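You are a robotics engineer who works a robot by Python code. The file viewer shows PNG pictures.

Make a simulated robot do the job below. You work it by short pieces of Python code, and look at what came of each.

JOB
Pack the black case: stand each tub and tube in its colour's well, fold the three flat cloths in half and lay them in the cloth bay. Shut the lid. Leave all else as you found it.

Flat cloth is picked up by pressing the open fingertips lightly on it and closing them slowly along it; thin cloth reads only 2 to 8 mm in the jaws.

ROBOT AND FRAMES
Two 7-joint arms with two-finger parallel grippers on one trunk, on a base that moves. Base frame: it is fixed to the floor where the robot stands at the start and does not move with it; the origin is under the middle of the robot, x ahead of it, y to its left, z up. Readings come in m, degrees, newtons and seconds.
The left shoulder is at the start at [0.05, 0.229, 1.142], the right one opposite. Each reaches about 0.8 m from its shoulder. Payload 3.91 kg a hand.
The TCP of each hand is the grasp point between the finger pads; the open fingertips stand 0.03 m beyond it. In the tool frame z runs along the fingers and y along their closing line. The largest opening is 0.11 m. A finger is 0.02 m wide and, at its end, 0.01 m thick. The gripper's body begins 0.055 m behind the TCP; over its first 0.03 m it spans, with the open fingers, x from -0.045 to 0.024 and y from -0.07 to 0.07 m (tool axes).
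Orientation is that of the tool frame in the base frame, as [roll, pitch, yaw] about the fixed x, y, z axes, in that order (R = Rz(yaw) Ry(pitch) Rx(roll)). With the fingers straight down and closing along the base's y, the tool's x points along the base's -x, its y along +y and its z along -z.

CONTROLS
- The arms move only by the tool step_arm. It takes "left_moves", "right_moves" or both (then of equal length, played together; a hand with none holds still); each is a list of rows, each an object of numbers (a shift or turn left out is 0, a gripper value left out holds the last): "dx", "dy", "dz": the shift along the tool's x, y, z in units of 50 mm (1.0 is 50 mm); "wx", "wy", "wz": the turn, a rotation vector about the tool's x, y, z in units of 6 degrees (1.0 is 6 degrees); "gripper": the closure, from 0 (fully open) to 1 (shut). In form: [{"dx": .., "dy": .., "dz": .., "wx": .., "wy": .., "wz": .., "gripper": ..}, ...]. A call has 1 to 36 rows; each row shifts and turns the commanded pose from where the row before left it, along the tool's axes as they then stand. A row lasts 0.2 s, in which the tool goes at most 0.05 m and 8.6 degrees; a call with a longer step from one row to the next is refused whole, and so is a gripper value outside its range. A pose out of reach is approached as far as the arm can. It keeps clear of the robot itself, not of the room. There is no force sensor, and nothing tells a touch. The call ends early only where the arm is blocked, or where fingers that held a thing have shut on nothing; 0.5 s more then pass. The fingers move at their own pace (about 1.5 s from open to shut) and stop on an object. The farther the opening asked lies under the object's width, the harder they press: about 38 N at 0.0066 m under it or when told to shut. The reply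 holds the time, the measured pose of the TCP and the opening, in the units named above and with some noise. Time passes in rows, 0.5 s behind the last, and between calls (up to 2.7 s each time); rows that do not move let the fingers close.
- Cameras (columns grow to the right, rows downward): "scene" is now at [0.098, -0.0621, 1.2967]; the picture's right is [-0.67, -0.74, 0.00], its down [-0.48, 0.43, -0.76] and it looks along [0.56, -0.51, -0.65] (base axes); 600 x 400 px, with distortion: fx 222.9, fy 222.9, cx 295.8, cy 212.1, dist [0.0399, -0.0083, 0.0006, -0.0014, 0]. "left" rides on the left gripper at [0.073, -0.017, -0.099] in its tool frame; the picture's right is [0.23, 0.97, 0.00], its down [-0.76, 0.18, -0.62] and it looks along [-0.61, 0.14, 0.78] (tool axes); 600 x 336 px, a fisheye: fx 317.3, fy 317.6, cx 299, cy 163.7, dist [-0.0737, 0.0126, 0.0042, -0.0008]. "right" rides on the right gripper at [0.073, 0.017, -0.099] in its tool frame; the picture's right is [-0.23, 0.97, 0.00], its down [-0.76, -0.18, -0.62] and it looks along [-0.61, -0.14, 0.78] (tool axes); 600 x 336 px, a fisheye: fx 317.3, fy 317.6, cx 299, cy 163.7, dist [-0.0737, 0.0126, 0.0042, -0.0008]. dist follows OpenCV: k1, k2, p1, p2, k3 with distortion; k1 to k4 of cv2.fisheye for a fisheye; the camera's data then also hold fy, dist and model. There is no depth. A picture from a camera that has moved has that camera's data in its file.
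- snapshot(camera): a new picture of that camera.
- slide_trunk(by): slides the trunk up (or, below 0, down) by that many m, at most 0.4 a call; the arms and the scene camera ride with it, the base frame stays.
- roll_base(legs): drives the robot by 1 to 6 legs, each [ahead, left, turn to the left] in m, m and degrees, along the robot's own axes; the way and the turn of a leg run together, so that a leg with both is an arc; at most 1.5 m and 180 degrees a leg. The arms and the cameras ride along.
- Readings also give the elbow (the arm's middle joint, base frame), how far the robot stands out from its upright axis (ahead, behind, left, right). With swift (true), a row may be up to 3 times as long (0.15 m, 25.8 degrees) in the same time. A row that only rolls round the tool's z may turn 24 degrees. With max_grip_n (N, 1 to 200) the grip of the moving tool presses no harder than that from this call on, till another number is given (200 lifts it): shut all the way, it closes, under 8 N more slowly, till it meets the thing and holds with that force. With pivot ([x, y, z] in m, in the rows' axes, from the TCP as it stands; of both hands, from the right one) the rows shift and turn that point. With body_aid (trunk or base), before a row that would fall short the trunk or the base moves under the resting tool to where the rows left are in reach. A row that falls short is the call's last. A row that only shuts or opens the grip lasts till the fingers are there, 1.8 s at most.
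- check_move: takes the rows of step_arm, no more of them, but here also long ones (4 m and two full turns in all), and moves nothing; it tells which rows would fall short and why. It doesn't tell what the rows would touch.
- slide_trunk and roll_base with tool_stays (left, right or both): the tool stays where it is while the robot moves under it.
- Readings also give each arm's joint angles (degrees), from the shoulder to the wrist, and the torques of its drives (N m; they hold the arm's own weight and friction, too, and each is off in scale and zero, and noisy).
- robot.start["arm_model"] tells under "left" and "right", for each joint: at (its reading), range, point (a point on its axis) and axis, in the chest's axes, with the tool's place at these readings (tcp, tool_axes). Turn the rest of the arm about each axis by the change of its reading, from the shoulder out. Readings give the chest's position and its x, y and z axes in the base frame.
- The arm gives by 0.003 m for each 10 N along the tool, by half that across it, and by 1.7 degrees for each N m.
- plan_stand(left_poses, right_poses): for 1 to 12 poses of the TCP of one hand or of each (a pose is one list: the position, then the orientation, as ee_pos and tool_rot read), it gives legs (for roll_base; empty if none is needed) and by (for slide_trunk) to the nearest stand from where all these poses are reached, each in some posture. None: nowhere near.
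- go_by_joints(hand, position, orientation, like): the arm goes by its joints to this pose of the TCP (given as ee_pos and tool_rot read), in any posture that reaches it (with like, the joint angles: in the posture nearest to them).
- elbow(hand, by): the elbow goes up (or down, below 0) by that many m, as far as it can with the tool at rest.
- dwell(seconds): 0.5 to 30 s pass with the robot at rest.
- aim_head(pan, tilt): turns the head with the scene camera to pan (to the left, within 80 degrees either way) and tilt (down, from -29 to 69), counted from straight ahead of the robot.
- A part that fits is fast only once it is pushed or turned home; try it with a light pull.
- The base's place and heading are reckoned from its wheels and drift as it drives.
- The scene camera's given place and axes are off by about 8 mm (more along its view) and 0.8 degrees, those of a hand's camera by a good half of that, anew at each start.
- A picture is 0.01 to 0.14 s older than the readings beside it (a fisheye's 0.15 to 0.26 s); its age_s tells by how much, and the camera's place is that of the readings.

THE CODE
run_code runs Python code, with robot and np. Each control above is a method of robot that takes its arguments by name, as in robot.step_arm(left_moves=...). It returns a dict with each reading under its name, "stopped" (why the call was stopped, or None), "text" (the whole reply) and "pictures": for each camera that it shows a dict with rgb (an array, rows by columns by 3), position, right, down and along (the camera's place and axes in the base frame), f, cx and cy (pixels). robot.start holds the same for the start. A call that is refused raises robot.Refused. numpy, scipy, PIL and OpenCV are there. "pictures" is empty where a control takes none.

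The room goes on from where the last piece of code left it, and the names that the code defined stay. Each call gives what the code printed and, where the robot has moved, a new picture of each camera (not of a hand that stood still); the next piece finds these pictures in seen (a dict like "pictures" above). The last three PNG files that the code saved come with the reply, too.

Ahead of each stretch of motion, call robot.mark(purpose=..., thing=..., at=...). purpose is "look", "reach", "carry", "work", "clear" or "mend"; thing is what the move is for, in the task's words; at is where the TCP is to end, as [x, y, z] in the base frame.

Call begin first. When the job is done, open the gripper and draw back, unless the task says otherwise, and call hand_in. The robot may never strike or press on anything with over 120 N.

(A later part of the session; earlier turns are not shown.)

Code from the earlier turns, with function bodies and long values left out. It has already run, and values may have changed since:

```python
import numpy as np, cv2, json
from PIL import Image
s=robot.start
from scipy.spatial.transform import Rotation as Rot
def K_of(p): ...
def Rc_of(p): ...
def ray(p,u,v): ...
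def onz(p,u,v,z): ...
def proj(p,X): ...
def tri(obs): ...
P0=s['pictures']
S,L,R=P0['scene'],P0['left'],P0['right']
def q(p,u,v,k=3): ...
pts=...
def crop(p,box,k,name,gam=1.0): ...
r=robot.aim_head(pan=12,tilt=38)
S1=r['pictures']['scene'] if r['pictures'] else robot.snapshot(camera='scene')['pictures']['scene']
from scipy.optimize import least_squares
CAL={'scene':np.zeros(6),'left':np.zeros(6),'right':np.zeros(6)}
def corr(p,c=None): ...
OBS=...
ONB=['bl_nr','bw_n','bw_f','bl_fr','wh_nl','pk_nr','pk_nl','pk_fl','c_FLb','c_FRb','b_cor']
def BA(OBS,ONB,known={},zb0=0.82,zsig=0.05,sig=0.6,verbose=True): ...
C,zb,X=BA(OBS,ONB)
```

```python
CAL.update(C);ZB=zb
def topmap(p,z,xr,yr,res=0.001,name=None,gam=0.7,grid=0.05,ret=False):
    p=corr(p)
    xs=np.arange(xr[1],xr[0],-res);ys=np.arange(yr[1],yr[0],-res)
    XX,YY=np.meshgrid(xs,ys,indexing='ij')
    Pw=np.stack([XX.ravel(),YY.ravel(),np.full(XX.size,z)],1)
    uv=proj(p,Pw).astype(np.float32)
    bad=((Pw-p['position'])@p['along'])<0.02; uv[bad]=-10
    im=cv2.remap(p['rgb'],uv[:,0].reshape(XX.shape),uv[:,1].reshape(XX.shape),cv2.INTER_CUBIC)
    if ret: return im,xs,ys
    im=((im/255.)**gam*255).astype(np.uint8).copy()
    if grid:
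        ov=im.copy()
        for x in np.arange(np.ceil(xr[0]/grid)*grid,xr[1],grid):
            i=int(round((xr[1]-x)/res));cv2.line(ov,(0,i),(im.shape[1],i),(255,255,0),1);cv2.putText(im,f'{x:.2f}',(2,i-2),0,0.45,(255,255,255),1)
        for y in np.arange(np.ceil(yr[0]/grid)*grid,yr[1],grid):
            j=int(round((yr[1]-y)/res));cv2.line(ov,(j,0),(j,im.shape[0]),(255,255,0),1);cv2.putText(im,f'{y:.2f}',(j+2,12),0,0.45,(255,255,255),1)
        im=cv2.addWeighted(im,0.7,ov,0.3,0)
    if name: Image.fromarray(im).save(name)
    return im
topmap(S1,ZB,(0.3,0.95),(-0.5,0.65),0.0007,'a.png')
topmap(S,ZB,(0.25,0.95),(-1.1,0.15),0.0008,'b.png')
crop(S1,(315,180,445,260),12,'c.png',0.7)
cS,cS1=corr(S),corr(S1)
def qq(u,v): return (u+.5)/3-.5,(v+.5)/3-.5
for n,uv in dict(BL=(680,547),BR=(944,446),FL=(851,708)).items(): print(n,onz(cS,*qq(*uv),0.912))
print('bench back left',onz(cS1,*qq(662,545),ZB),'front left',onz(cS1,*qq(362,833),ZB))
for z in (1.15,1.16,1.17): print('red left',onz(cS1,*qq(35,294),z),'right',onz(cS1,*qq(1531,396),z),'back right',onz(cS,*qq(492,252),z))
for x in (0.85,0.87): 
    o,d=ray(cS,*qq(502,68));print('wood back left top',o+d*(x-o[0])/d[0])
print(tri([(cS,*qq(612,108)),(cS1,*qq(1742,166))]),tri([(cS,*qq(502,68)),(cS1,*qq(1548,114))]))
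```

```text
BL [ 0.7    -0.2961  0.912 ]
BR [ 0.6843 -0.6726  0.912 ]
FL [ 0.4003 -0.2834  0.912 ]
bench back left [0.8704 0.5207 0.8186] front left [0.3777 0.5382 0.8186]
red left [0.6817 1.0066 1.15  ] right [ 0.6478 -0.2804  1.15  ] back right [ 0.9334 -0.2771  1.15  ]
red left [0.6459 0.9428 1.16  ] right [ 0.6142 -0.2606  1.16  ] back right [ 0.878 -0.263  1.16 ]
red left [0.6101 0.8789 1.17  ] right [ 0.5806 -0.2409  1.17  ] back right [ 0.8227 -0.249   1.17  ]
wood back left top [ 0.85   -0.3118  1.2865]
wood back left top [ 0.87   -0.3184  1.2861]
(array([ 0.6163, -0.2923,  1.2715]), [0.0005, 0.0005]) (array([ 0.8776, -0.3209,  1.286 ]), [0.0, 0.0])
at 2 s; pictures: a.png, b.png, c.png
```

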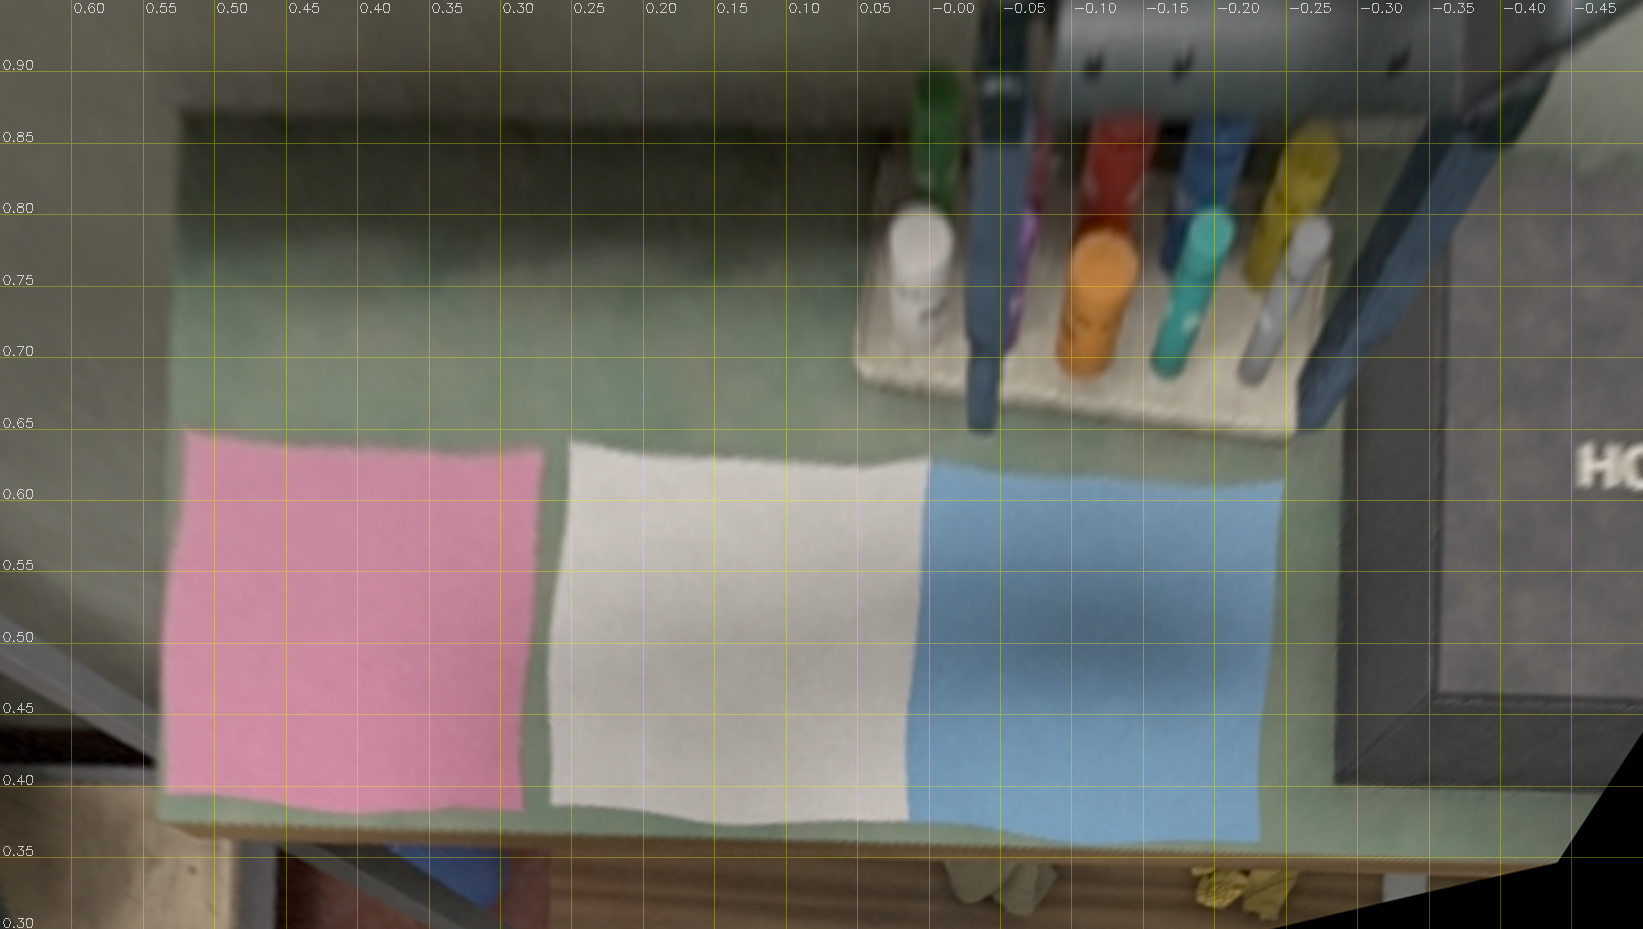

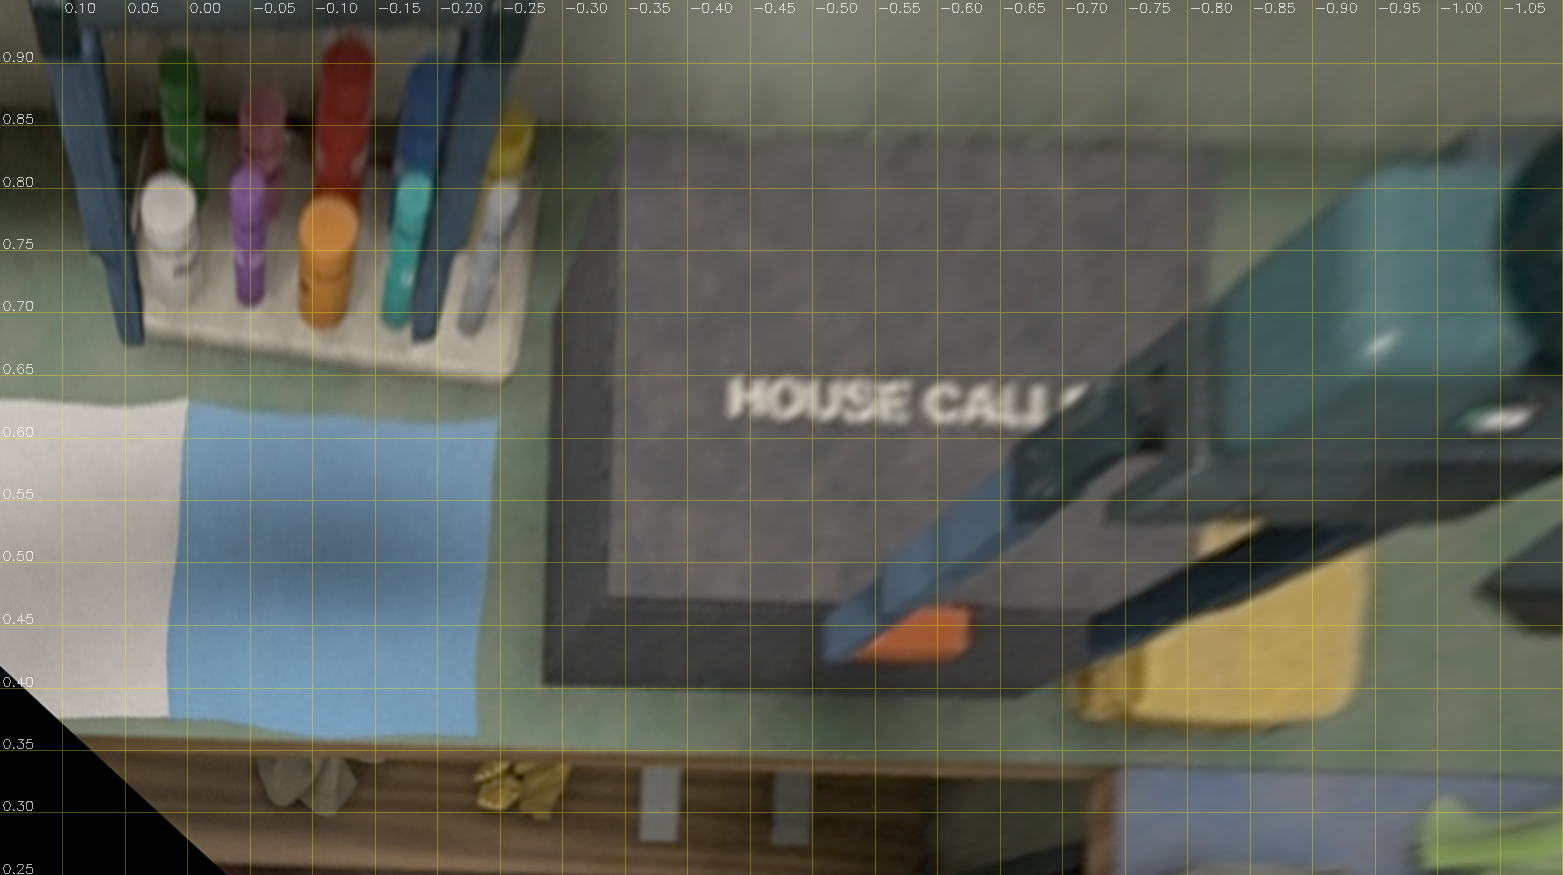

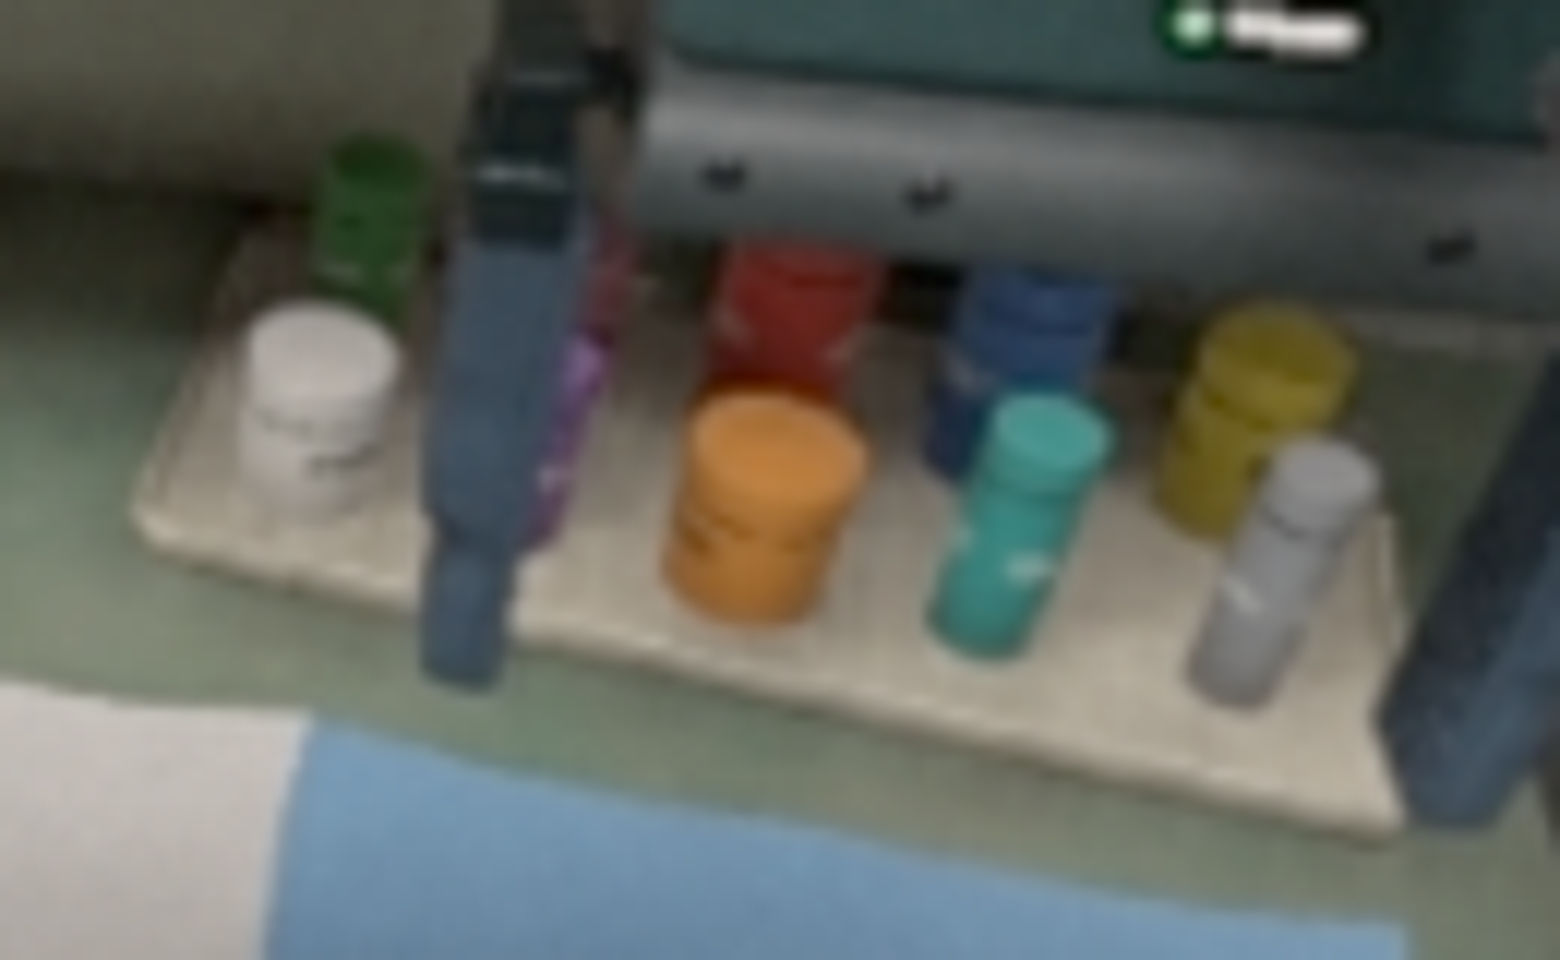

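```python
robot.mark(purpose="look",thing="room for the base at the bench",at=s['right_ee_pos'])
r=robot.aim_head(pan=-20,tilt=66)
def snap(cam,n=4):
    ps=[robot.snapshot(camera=cam)['pictures'][cam] for i in range(n)]
    p=dict(ps[-1]);p['rgb']=np.round(np.mean([x['rgb'].astype(float) for x in ps],0)).astype(np.uint8)
    for k in('position','right','down','along'): p[k]=np.mean([x[k] for x in ps],0)
    p['cam']=cam;return p
S2=snap('scene')
print({k:v for k,v in S2.items() if k!='rgb'})
crop(S2,(0,0,600,400),3,'a.png',0.6)
```

```text
{'position': array([ 0.0891, -0.0217,  1.2612]), 'right': array([-0.3412, -0.94  ,  0.    ]), 'down': array([-0.8587,  0.3117, -0.4067]), 'along': array([ 0.3823, -0.1388, -0.9135]), 'f': 222.9, 'cx': 295.8, 'cy': 212.1, 'fy': 222.9, 'dist': array([ 0.0399, -0.0083,  0.0006, -0.0014,  0.    ]), 'model': 'radial', 'age_s': 0.029, 'cam': 'scene'}
at 3 s; pictures: scene, a.png
```

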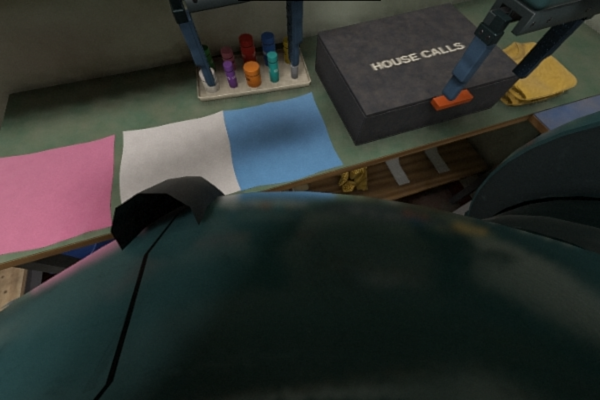

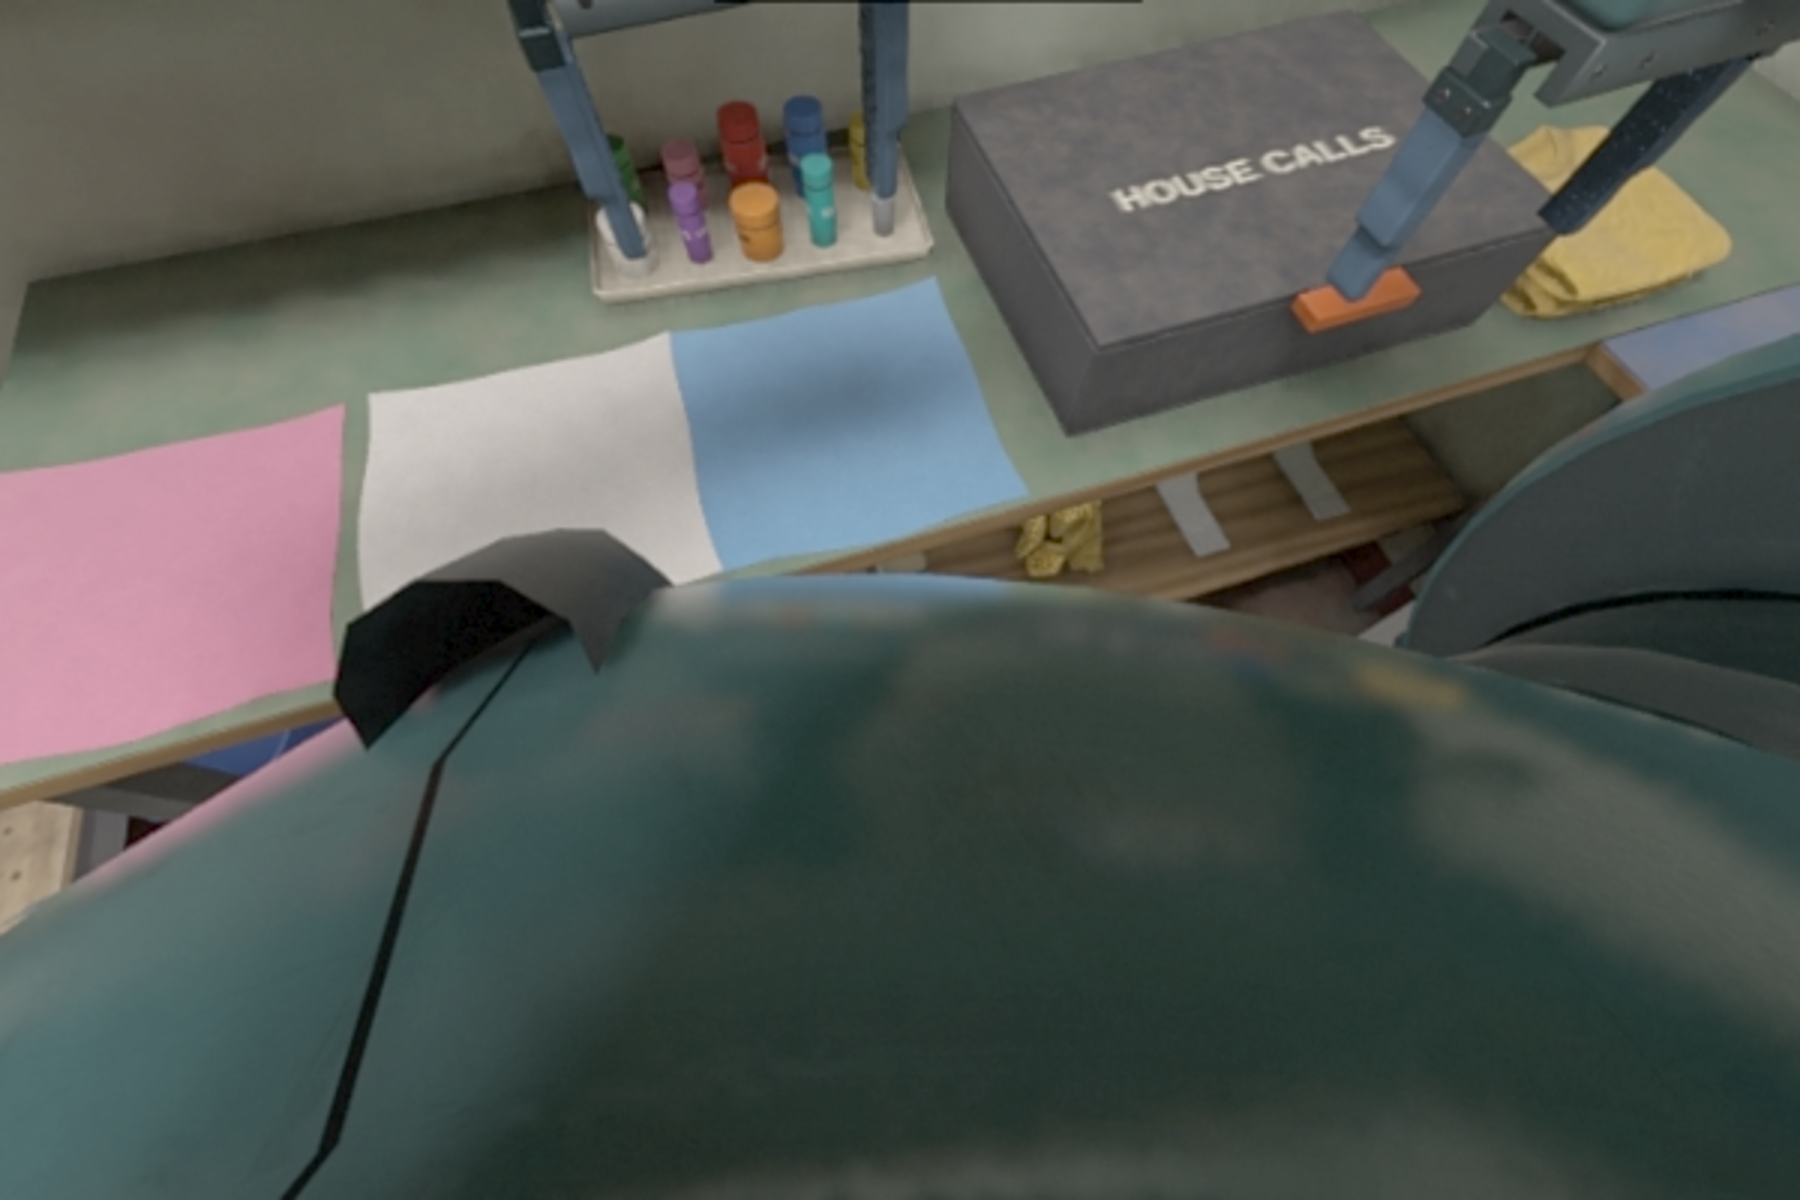

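```python
crop(S2,(420,75,490,120),20,'a.png',0.7)
Rb=snap('right');crop(Rb,(190,110,300,180),14,'b.png',0.7)
crop(S2,(185,20,325,110),11,'c.png',0.7)
```

```text
at 3 s; pictures: a.png, b.png, c.png
```

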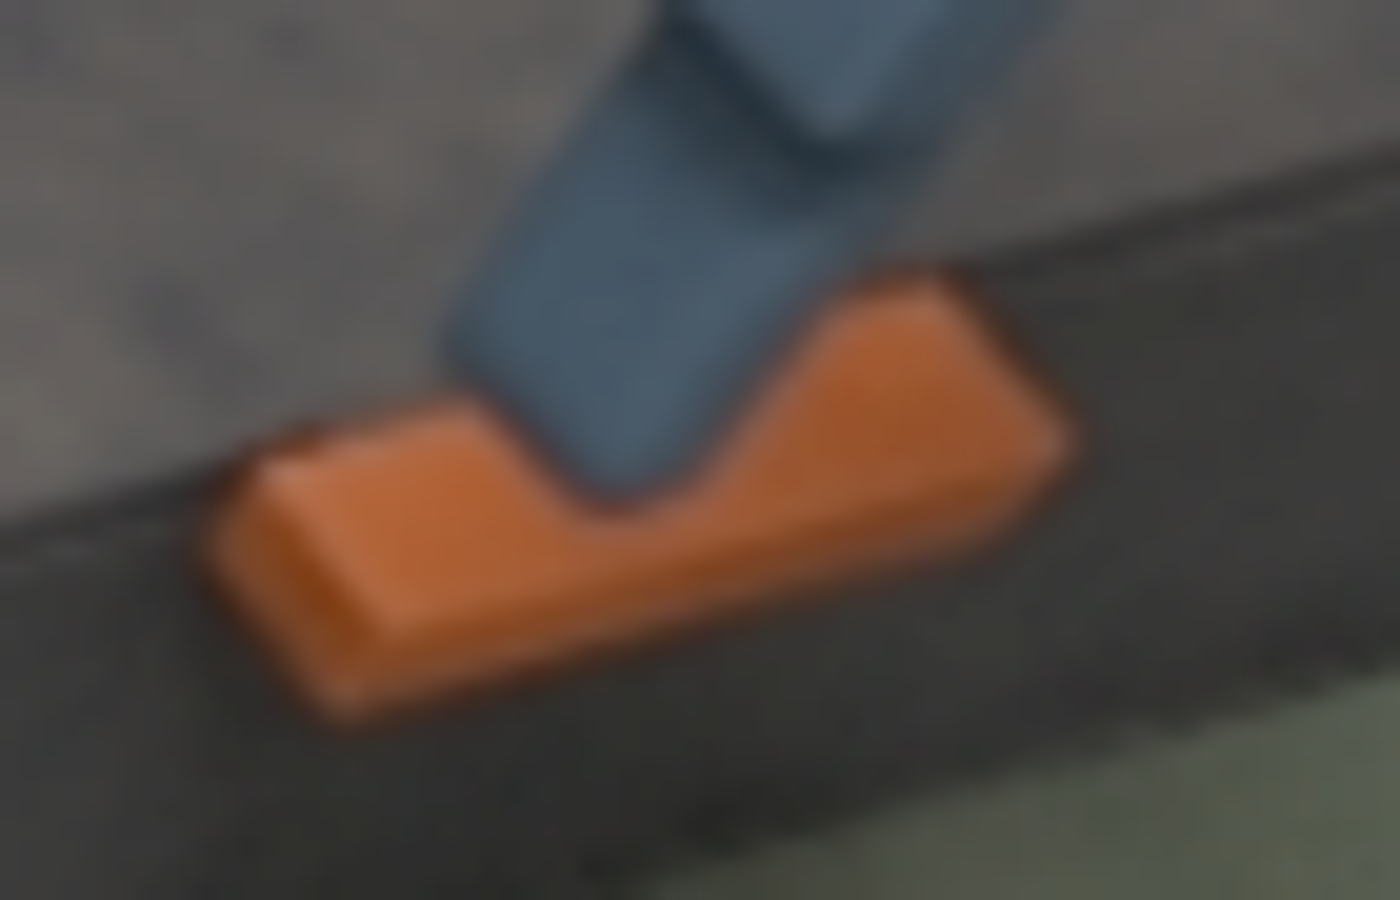

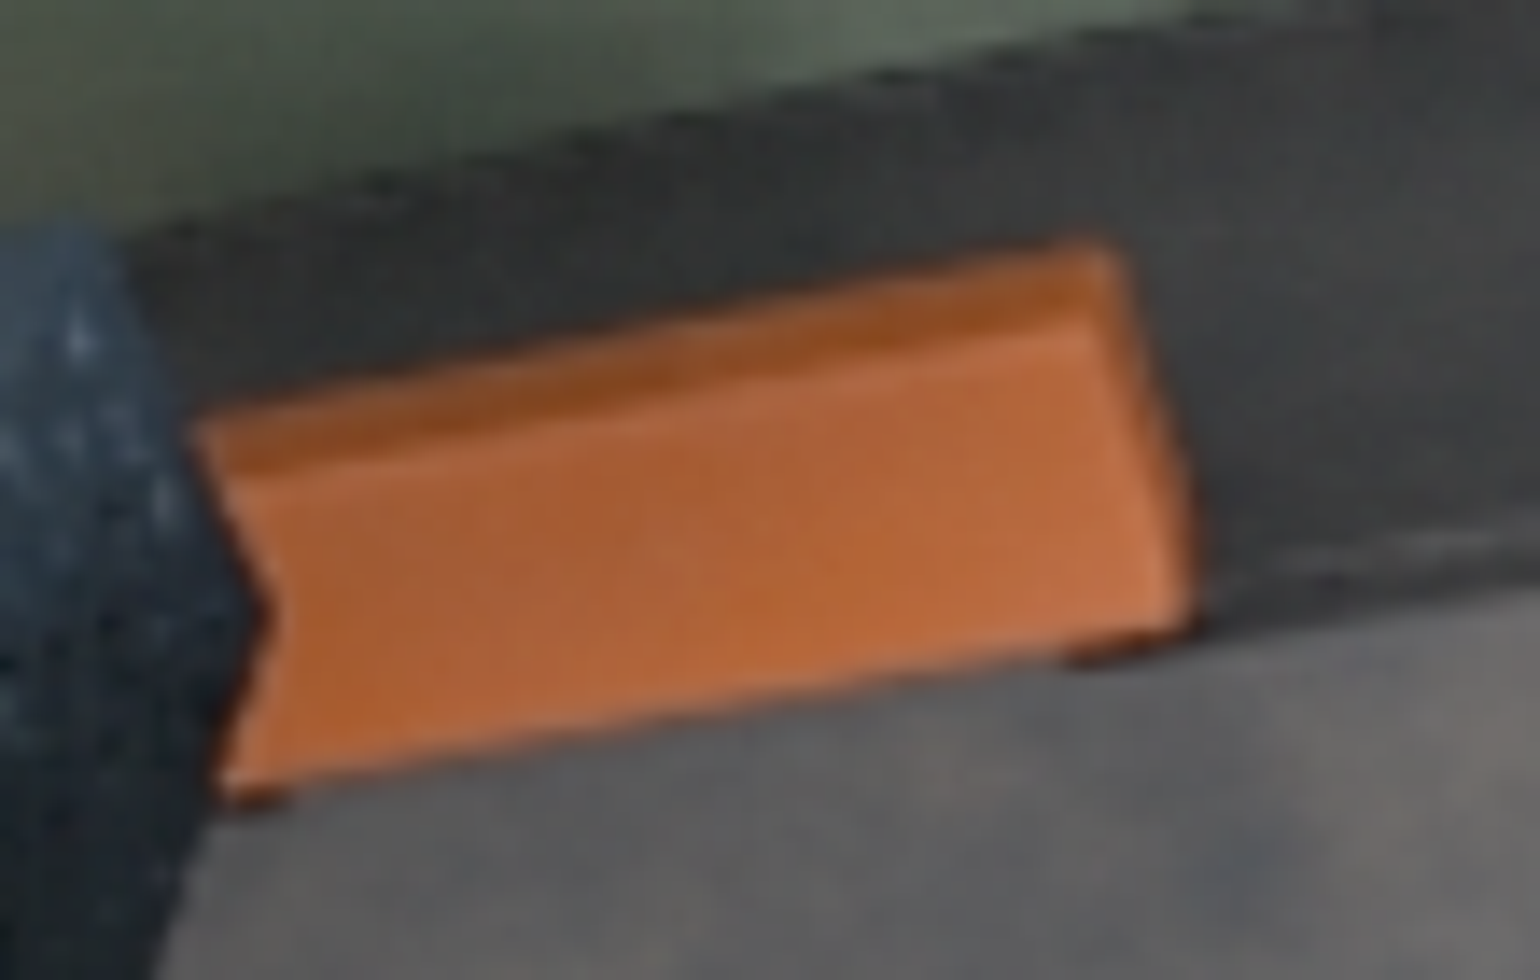

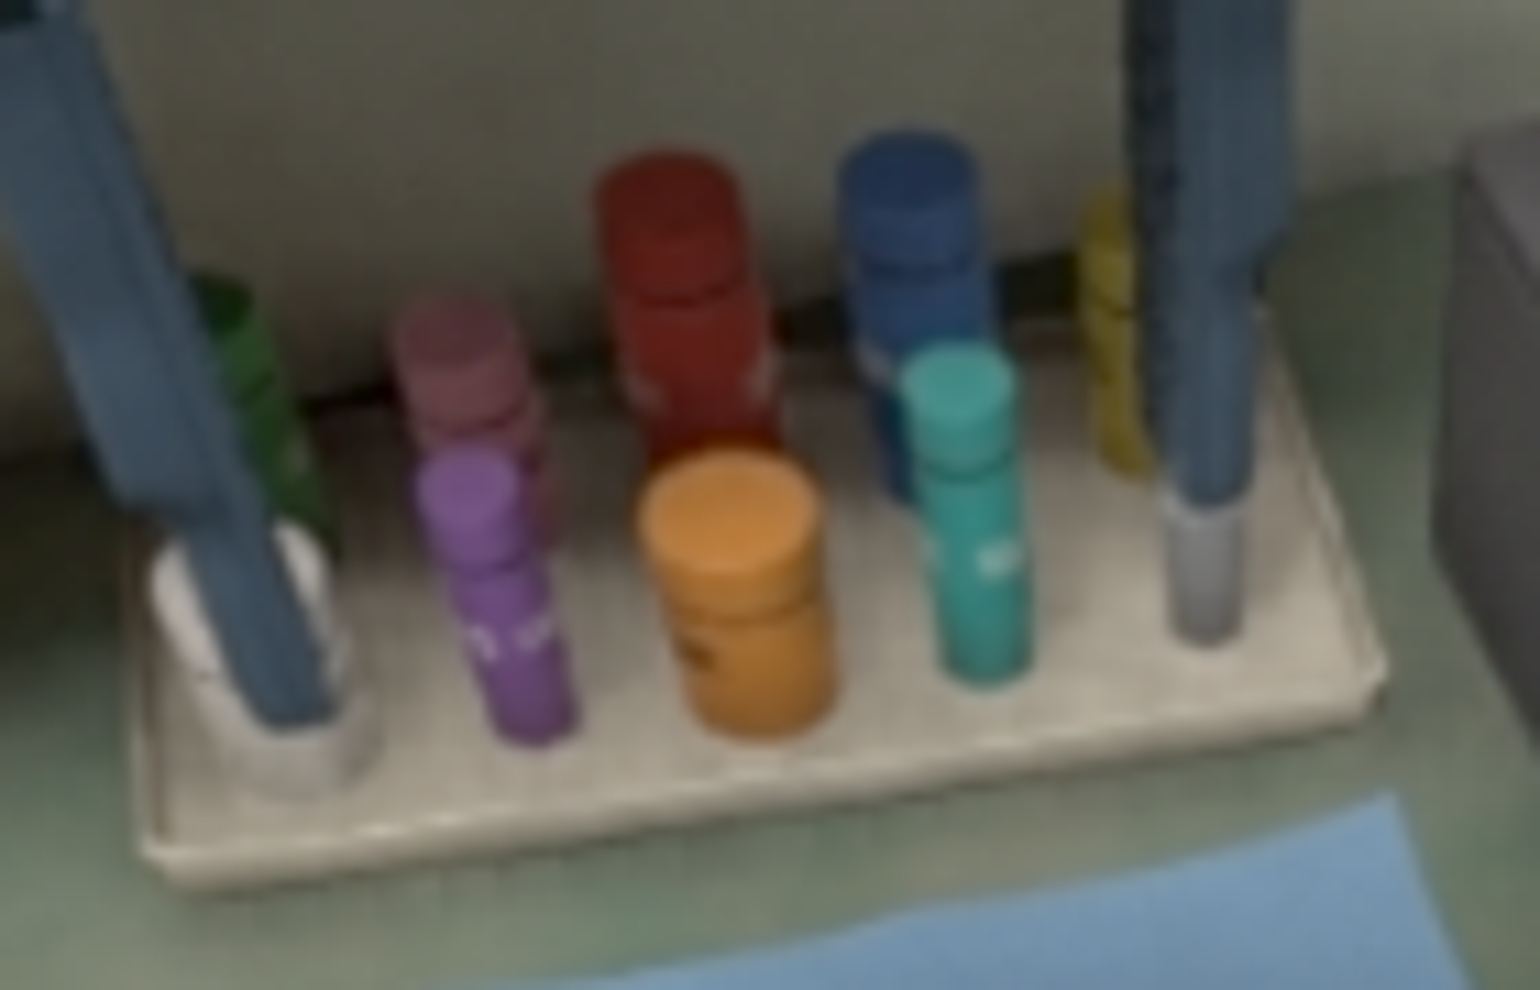

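```python
def qc(p,box,k,u,v): return (p,box[0]+(u+.5)/k-.5,box[1]+(v+.5)/k-.5)
def pose(rd,h): return np.array(rd[h+'_ee_pos'],float),Rot.from_euler('xyz',rd[h+'_tool_rot'],degrees=True).as_matrix()
for h,p in(('right',R),('left',L)):
    t,Rm=pose(s,h)
    for sy in(-1,1):
        for sx in(1,-1):
            Xw=t+Rm@[sx*.01,sy*.055,.03]
            print(h,sx,sy,proj(corr(p),Xw)[0]*3+1,'S',proj(corr(S),Xw)[0]*3+1,'S1',proj(corr(S1),Xw)[0]*3+1,'S2',proj(corr(S2),Xw)[0]*3+1)
def overlay(p,pts,box,k,name,gam=0.6,lines=[],raw=False):
    pc=p if raw else corr(p)
    im=((p['rgb']/255.)**gam*255).astype(np.uint8)
    im=np.array(Image.fromarray(im).crop(box).resize(((box[2]-box[0])*k,(box[3]-box[1])*k),Image.BICUBIC))
    f=lambda X:((proj(pc,X)-box[:2]+.5)*k-.5)
    if len(pts):
        for u,v in f(pts): cv2.circle(im,(int(u),int(v)),3,(255,0,0),-1)
    for ln in lines: cv2.polylines(im,[np.round(f(ln)*16).astype(np.int32)],False,(0,255,0),1,cv2.LINE_AA,4)
    if name: Image.fromarray(im).save(name)
    return im
def seg(a,b,n=12): return np.linspace(a,b,n)
def fingerlines(t,Rm,op):
    ls=[]
    for sy in(-1,1):
        y0,y1=sy*op/2,sy*(op/2+.01)
        for a,b in [((.01,y0,-.03),(.01,y0,.03)),((-.01,y0,-.03),(-.01,y0,.03)),((.01,y0,.03),(-.01,y0,.03)),((.01,y0,.03),(.01,y1,.03)),((.01,y1,.03),(.01,y1,.0)),((.01,y1,.03),(-.01,y1,.03)),((-.01,y1,.03),(-.01,y1,.0))]:
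            ls.append(t+seg(a,b)@Rm.T)
    return ls
Lb=snap('left')
overlay(Rb,[],(150,60,480,200),5,'a.png',0.45,fingerlines(*pose(s,'right'),.11))
overlay(Lb,[],(120,65,450,205),5,'b.png',0.45,fingerlines(*pose(s,'left'),.11))
overlay(S2,[],(160,0,580,120),4,'c.png',0.5,fingerlines(*pose(s,'left'),.11)+fingerlines(*pose(s,'right'),.11));
```

```text
right 1 -1 [581.2704 384.8347] S [1124.0902  572.5343] S1 [2324.0066 1177.0837] S2 [1575.8475  227.9049]
right -1 -1 [625.5    477.1764] S [1099.4884  560.1302] S1 [2310.3778 1130.8409] S2 [1546.7101  201.8274]
right 1 1 [1247.8149  248.2172] S [1019.5862  643.1646] S1 [2048.4221 1151.694 ] S2 [1375.4366  288.6115]
right -1 1 [1253.0774  356.2964] S [994.7487 627.2196] S1 [1993.5658 1085.9816] S2 [1350.0845  260.2777]
left 1 -1 [551.7696 251.2962] S [604.5188 674.8686] S1 [1296.4852  743.0755] S2 [877.6186 194.5056]
left -1 -1 [546.5079 359.5782] S [588.7613 656.2129] S1 [1286.6077  715.2529] S2 [863.6378 168.4213]
left 1 1 [1219.1208  386.5817] S [363.7755 791.2873] S1 [1070.5619  710.8192] S2 [647.9226 251.0471]
left -1 1 [1174.7739  478.6688] S [353.5649 764.9022] S1 [1070.6422  685.9924] S2 [638.4273 222.4362]
at 3 s; pictures: a.png, b.png, c.png
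```

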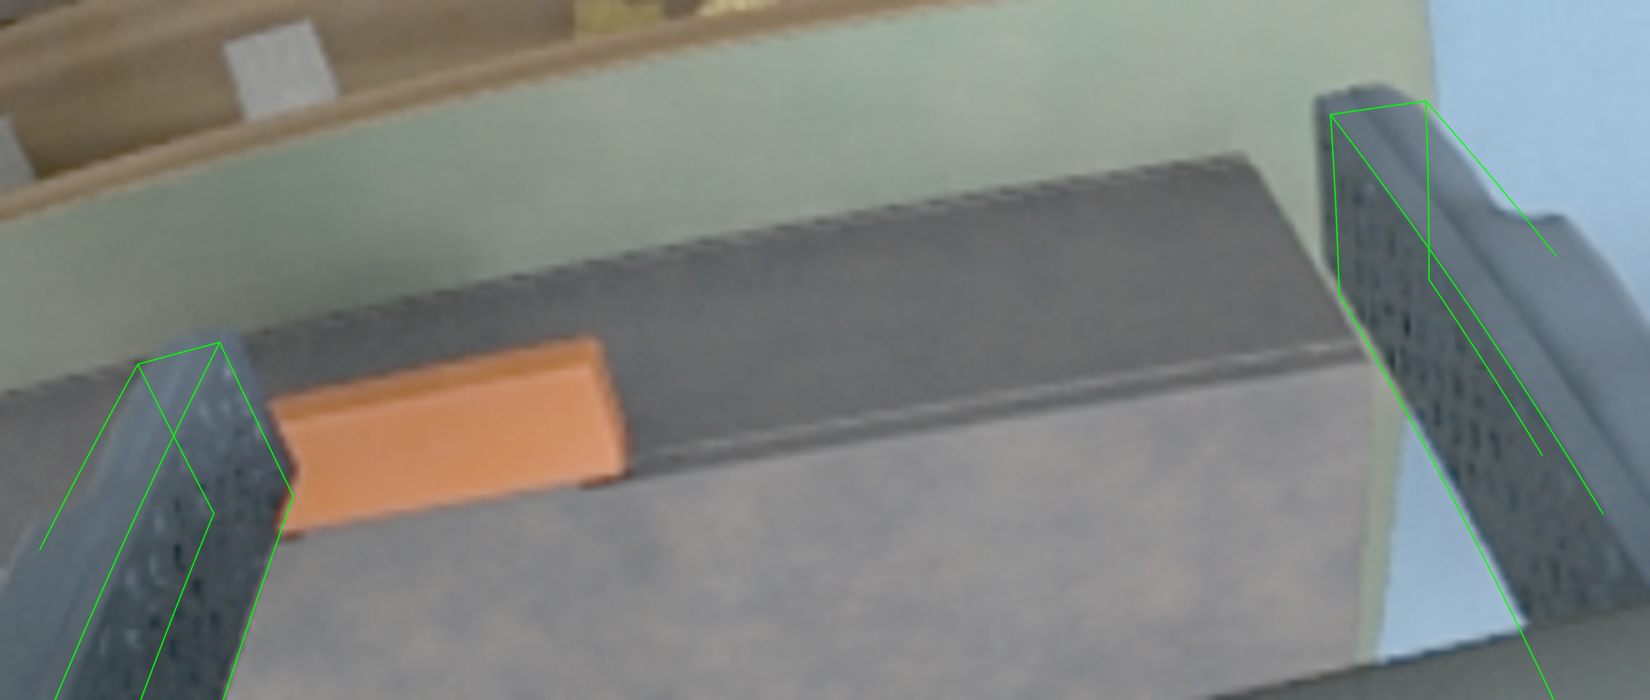

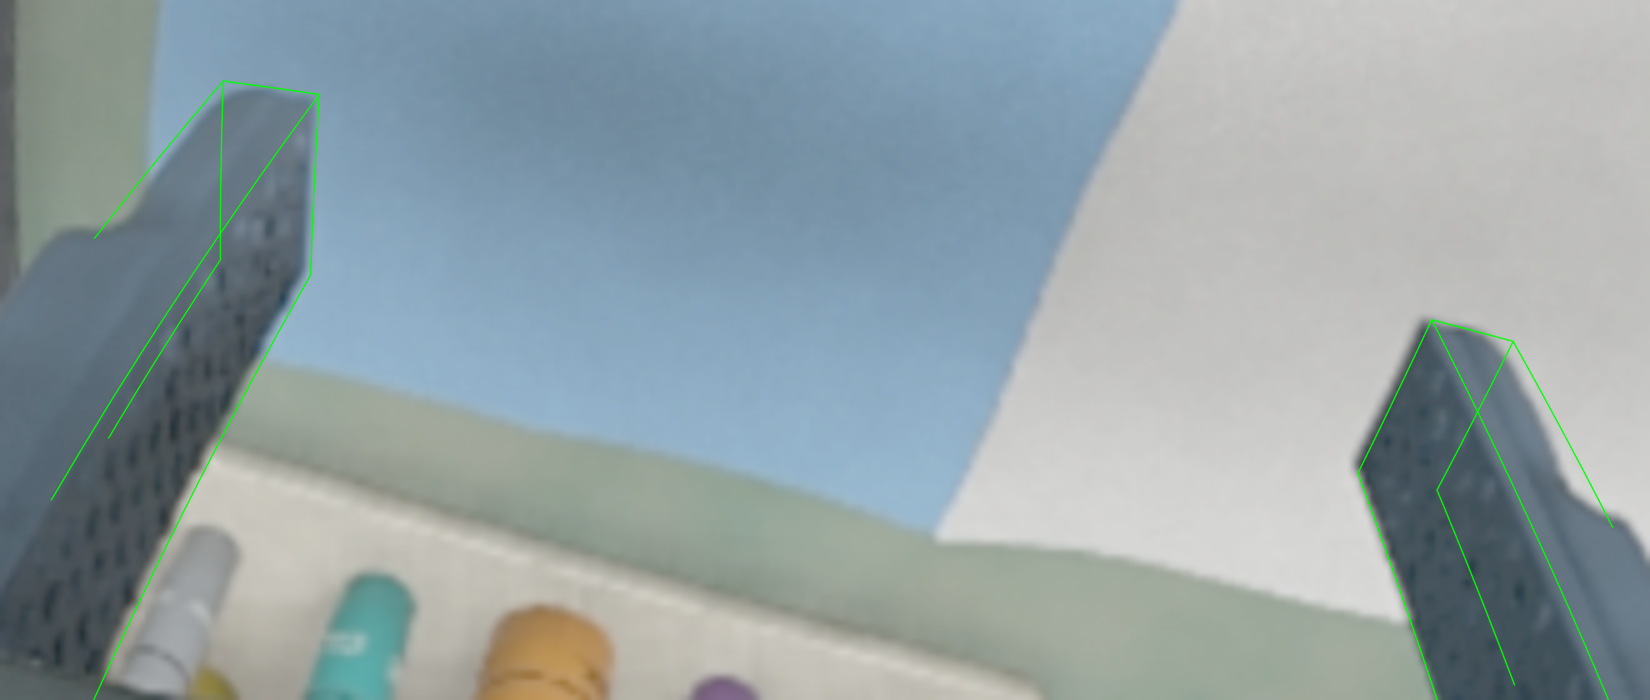

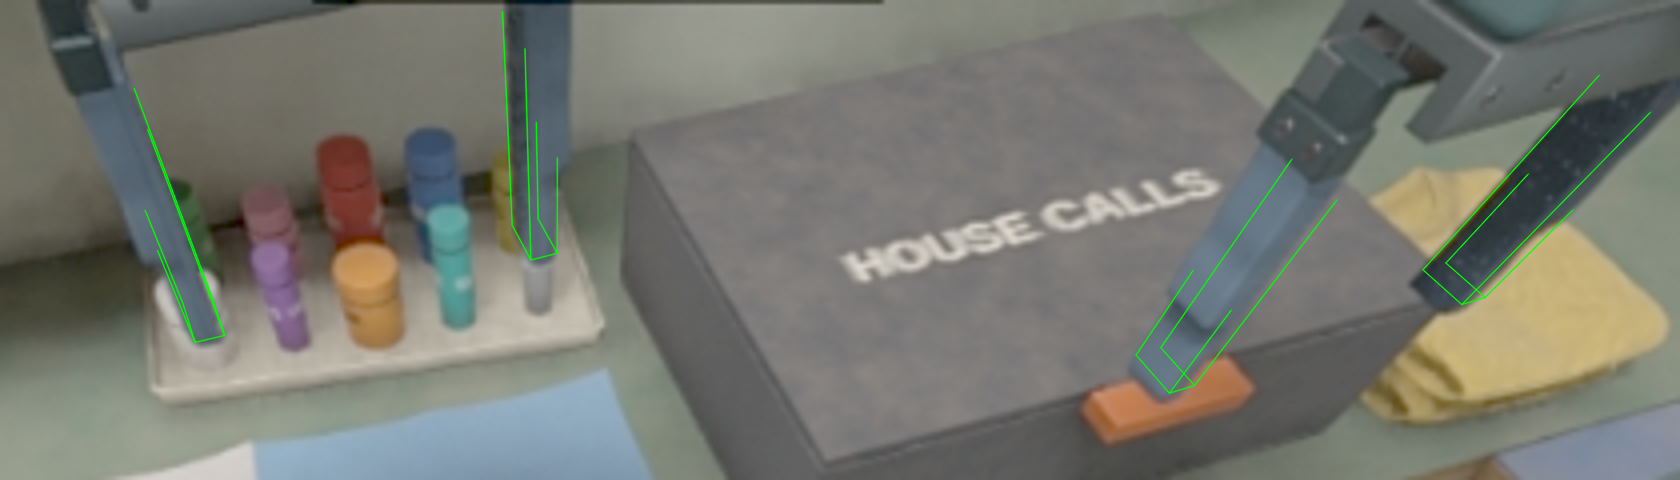

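```python
KN={}
for h,p,box,uv in(('right',Rb,(150,60),[(234,328),(298,472),(1316,97),(1326,272)]),('left',Lb,(120,65),[(313,97),(305,270),(1423,320),(1354,463)])):
    t,Rm=pose(s,h)
    for (sx,sy),w in zip([(1,-1),(-1,-1),(1,1),(-1,1)],uv):
        n=f'f{h[0]}{sx}{sy}';KN[n]=t+Rm@[sx*.01,sy*.055,.03];OBS[n]=[qc(p,box,5,*w)]
for n,uv in dict(bl_nr=(1029,494),bw_n=(723,570),bw_f=(668,332),bl_fr=(936,277),c_FLb=(1067,437),c_FLt=(1101,347),c_FRb=(1472,324),b_cor=(1601,343)).items(): OBS[n].append(q(S2,*uv))
OBS['wh_fl']=[q(S1,791,677),q(S2,369,394)];OBS['pk_fr']=[q(S1,771,678),q(S2,345,404)];ONB+=['wh_fl','pk_fr']
OBS['tab_flb']=[qc(S2,(420,75),20,335,735),qc(Rb,(190,110),14,1112,235)]
OBS['tab_flt']=[qc(S2,(420,75),20,385,640),qc(Rb,(190,110),14,1090,325)]
OBS['tab_blt']=[qc(S2,(420,75),20,255,455),qc(Rb,(190,110),14,1190,632)]
OBS['c_BLt']=[q(S2,954,99),q(S,680,547)]
OBS['c_BRt']=[q(S2,1355,10),q(S,944,446)]
OBS['strip']=[q(S2,1200,557),q(S,1025,819),q(R,637,193)]
OBS['ushelf']=[q(S1,597,1018),q(R,1666,42)]
C,zb,X=BA(OBS,ONB,KN);CAL.update(C);ZB=zb
cS2=corr(S2)
for n,uv in dict(frt=(1085,435),brt=(940,262),flt=(385,640),blt=(255,455)).items(): print(n,onz(cS2,*qc(S2,(420,75),20,*uv)[1:],X['c_FLt'][2]))
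```

```text
scene [-0.0031 -0.0085  0.004 ] [-0.1995 -0.5665  0.0796]
left [ 0.0032 -0.0025 -0.0022] [-0.2739  0.0651  0.0126]
right [-0.0019  0.0016 -0.0039] [ 0.2485 -0.4484  0.2231]
zb 0.8201435513623969 +- 0.001479119658043243
bl_nr [ 0.3615 -0.2316  0.8199] [[-0.0, -0.0], [0.1, -0.2], [0.0, -0.4], [0.5, 0.1]]
bw_n [0.3774 0.014  0.8204] [[-0.5, -0.1], [-0.1, -0.6], [-0.3, -0.0], [-0.2, -0.5], [0.2, 0.2]]
bw_f [ 0.6296 -0.0016  0.8206] [[-0.6, 0.5], [-0.4, 0.0], [-0.1, 0.0], [-0.2, -0.2], [0.6, 0.1]]
bl_fr [ 0.6135 -0.2505  0.8202] [[0.0, -0.4], [-0.3, 0.3], [0.1, -0.0]]
wh_nl [0.3882 0.2622 0.8201] [[0.2, 0.2], [0.2, 0.3]]
pk_nr [0.3854 0.2833 0.8199] [[0.2, -0.1], [0.2, -0.2]]
pk_nl [0.3965 0.5326 0.8198] [[0.6, 0.0], [0.3, -0.0]]
pk_fl [0.6487 0.516  0.8202] [[-0.1, -0.0], [-0.1, 0.0]]
c_FLb [ 0.4014 -0.2842  0.8207] [[-0.7, 0.8], [-0.3, 0.3], [-0.3, 0.3], [0.7, 0.1]]
c_FLt [ 0.4011 -0.283   0.9136] [[-0.5, 0.2], [-0.2, -1.2], [-0.6, 0.0], [0.0, -1.1], [-0.3, -0.2]]
c_FRb [ 0.3894 -0.6655  0.8199] [[0.0, 1.5], [0.5, 0.3], [1.2, -0.2]]
b_cor [ 0.3335 -0.7459  0.8199] [[-0.0, -0.7], [0.3, -0.3], [0.2, -0.2]]
red_t [ 0.6022 -0.2551  1.1654] [[-0.0, -0.2], [-0.0, 0.2]]
red_b [ 0.5912 -0.2492  1.1531] [[-0.0, -0.3], [-0.0, 0.3]]
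wood_b [ 0.8502 -0.3508  1.1608] [[-0.0, -0.2], [-0.0, 0.2]]
H [ 0.5405 -0.3644  0.9136] [[0.2, 0.7], [-0.3, 0.1], [-0.1, -0.3]]
tr_nl [0.6871 0.0511 0.8284] [[0.0, 0.2], [0.1, 0.4]]
fr1-1 [ 0.2834 -0.4371  1.0304] [[-1.0, -0.6]]
fr-1-1 [ 0.3034 -0.4371  1.0306] [[0.6, 1.0]]
fr11 [ 0.2834 -0.3271  1.0306] [[0.0, -0.1]]
fr-11 [ 0.3034 -0.3271  1.0308] [[0.3, 0.5]]
fl1-1 [ 0.4027 -0.124   1.0501] [[0.4, -0.7]]
fl-1-1 [ 0.4227 -0.1238  1.0501] [[0.5, 0.4]]
fl11 [ 0.4022 -0.014   1.0501] [[0.0, -0.9]]
fl-11 [ 0.4222 -0.0138  1.0501] [[-0.8, 1.1]]
wh_fl [0.643  0.2498 0.8202] [[-0.2, -0.2], [0.2, 0.1]]
pk_fr [0.6376 0.2694 0.8202] [[0.3, -0.3], [-0.1, 0.3]]
tab_flb [ 0.368  -0.4329  0.9033] [[-0.2, -0.4], [-0.1, -0.2]]
tab_flt [ 0.3692 -0.434   0.9127] [[0.0, 0.0], [0.0, 0.0]]
tab_blt [ 0.3947 -0.4341  0.9146] [[0.1, 0.3], [0.1, 0.2]]
c_BLt [ 0.7396 -0.3131  0.8887] [[0.0, 0.0], [-0.0, -0.0]]
c_BRt [ 0.6756 -0.6687  0.9188] [[-0.2, -0.2], [0.4, 0.2]]
strip [ 0.4658 -0.6937  0.2893] [[0.1, -0.1], [-0.5, 0.1], [-0.2, -0.2]]
ushelf [0.4546 0.5258 0.2831] [[-0.1, 1.1], [0.1, 1.2]]
frt [ 0.3674 -0.5162  0.9136]
brt [ 0.3948 -0.5184  0.9136]
flt [ 0.3686 -0.4329  0.9136]
blt [ 0.3965 -0.4355  0.9136]
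at 3 s; pictures: none, as the robot has not moved
```

```python
def Rz(a): return Rot.from_euler('z',a,degrees=True).as_matrix()
def Ry(a): return Rot.from_euler('y',a,degrees=True).as_matrix()
def Rx(a): return Rot.from_euler('x',a,degrees=True).as_matrix()
cobs=[((0,0,0),OBS['c_FLb']),((0,0,1),OBS['c_FLt']),((0,-1,0),OBS['c_FRb']),((1,0,1),OBS['c_BLt']),((1,-1,1),OBS['c_BRt']),((1,0,0),[q(S2,946,207),q(S,692,617)]),((0,-1,1),[q(R,314,560)])]
def cf(x):
    r=[]
    for c,ob in cobs:
        Xw=np.array([x[0],x[1],ZB])+Rz(x[2])@(np.array(c)*x[3:6])
        for p,u,v in ob: r+=list(proj(corr(p),Xw)[0]-[u,v])
    return np.array(r)
o=least_squares(cf,[.4,-.283,-1.9,.3,.38,.093]);print(o.x,np.round(o.fun,1))
CASE=o.x.copy()
def boxlines(o,Rm,lo,hi):
    ls=[];lo=np.array(lo,float);hi=np.array(hi,float)
    for ax in range(3):
        for i in(0,1):
            for j in(0,1):
                a=lo.copy();oth=[k for k in range(3) if k!=ax]
                a[oth[0]]=(lo,hi)[i][oth[0]];a[oth[1]]=(lo,hi)[j][oth[1]];b=a.copy();b[ax]=hi[ax]
                ls.append(np.array(o)+seg(a,b)@Rm.T)
    return ls
co=np.array([CASE[0],CASE[1],ZB]);cR=Rz(CASE[2])
ls=boxlines(co,cR,(0,-CASE[4],0),(CASE[3],0,CASE[5]))+boxlines(co,cR,(-.028,-CASE[4]/2-.04,CASE[5]-.01),(0,-CASE[4]/2+.04,CASE[5]))
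overlay(S2,[],(300,0,540,160),6,'a.png',0.6,ls)
# shelves
for xf in (0.58,0.60,0.62,0.65):
    out=[]
    for uv in((612,108),(900,97),(1240,79)):
        o_,d=ray(corr(S),*qq(*uv));n=Rz(-1.9)@[1,0,0];t=(n@(np.array([xf,-.3,0])-o_))/(n@d);out.append(o_+t*d)
    print(xf,out)
crop(S,(150,0,440,100),6,'b.png',0.5)
crop(S1,(470,20,600,150),8,'c.png',0.5)
```

```text
[ 0.4016 -0.2836 -1.9285  0.2967  0.3826  0.0933] [-0.9  1.1  0.   0.2 -0.8  0.2  0.4  0.2 -0.5 -0.  -0.8 -0.7 -1.   0.4  0.2 -1.3 -0.2 -0.4  0.3  1.5  0.   0.1  1.6 -0.2 -0.2 -0.2 -0.8  1.  -1.3 -0.1 -0.1
  0.2 -0.1  0.5  1.1  0.7 -0.  -0.3]
0.58 [array([ 0.5808, -0.277 ,  1.2761]), array([ 0.5736, -0.4936,  1.2754]), array([ 0.5579, -0.9675,  1.2728])]
0.6 [array([ 0.6005, -0.2857,  1.2751]), array([ 0.593 , -0.5114,  1.2744]), array([ 0.5766, -1.005 ,  1.2717])]
0.62 [array([ 0.6202, -0.2945,  1.2741]), array([ 0.6124, -0.5292,  1.2733]), array([ 0.5954, -1.0425,  1.2705])]
0.65 [array([ 0.6497, -0.3077,  1.2725]), array([ 0.6415, -0.5558,  1.2718]), array([ 0.6235, -1.0987,  1.2688])]
at 3 s; pictures: a.png, b.png, c.png
```

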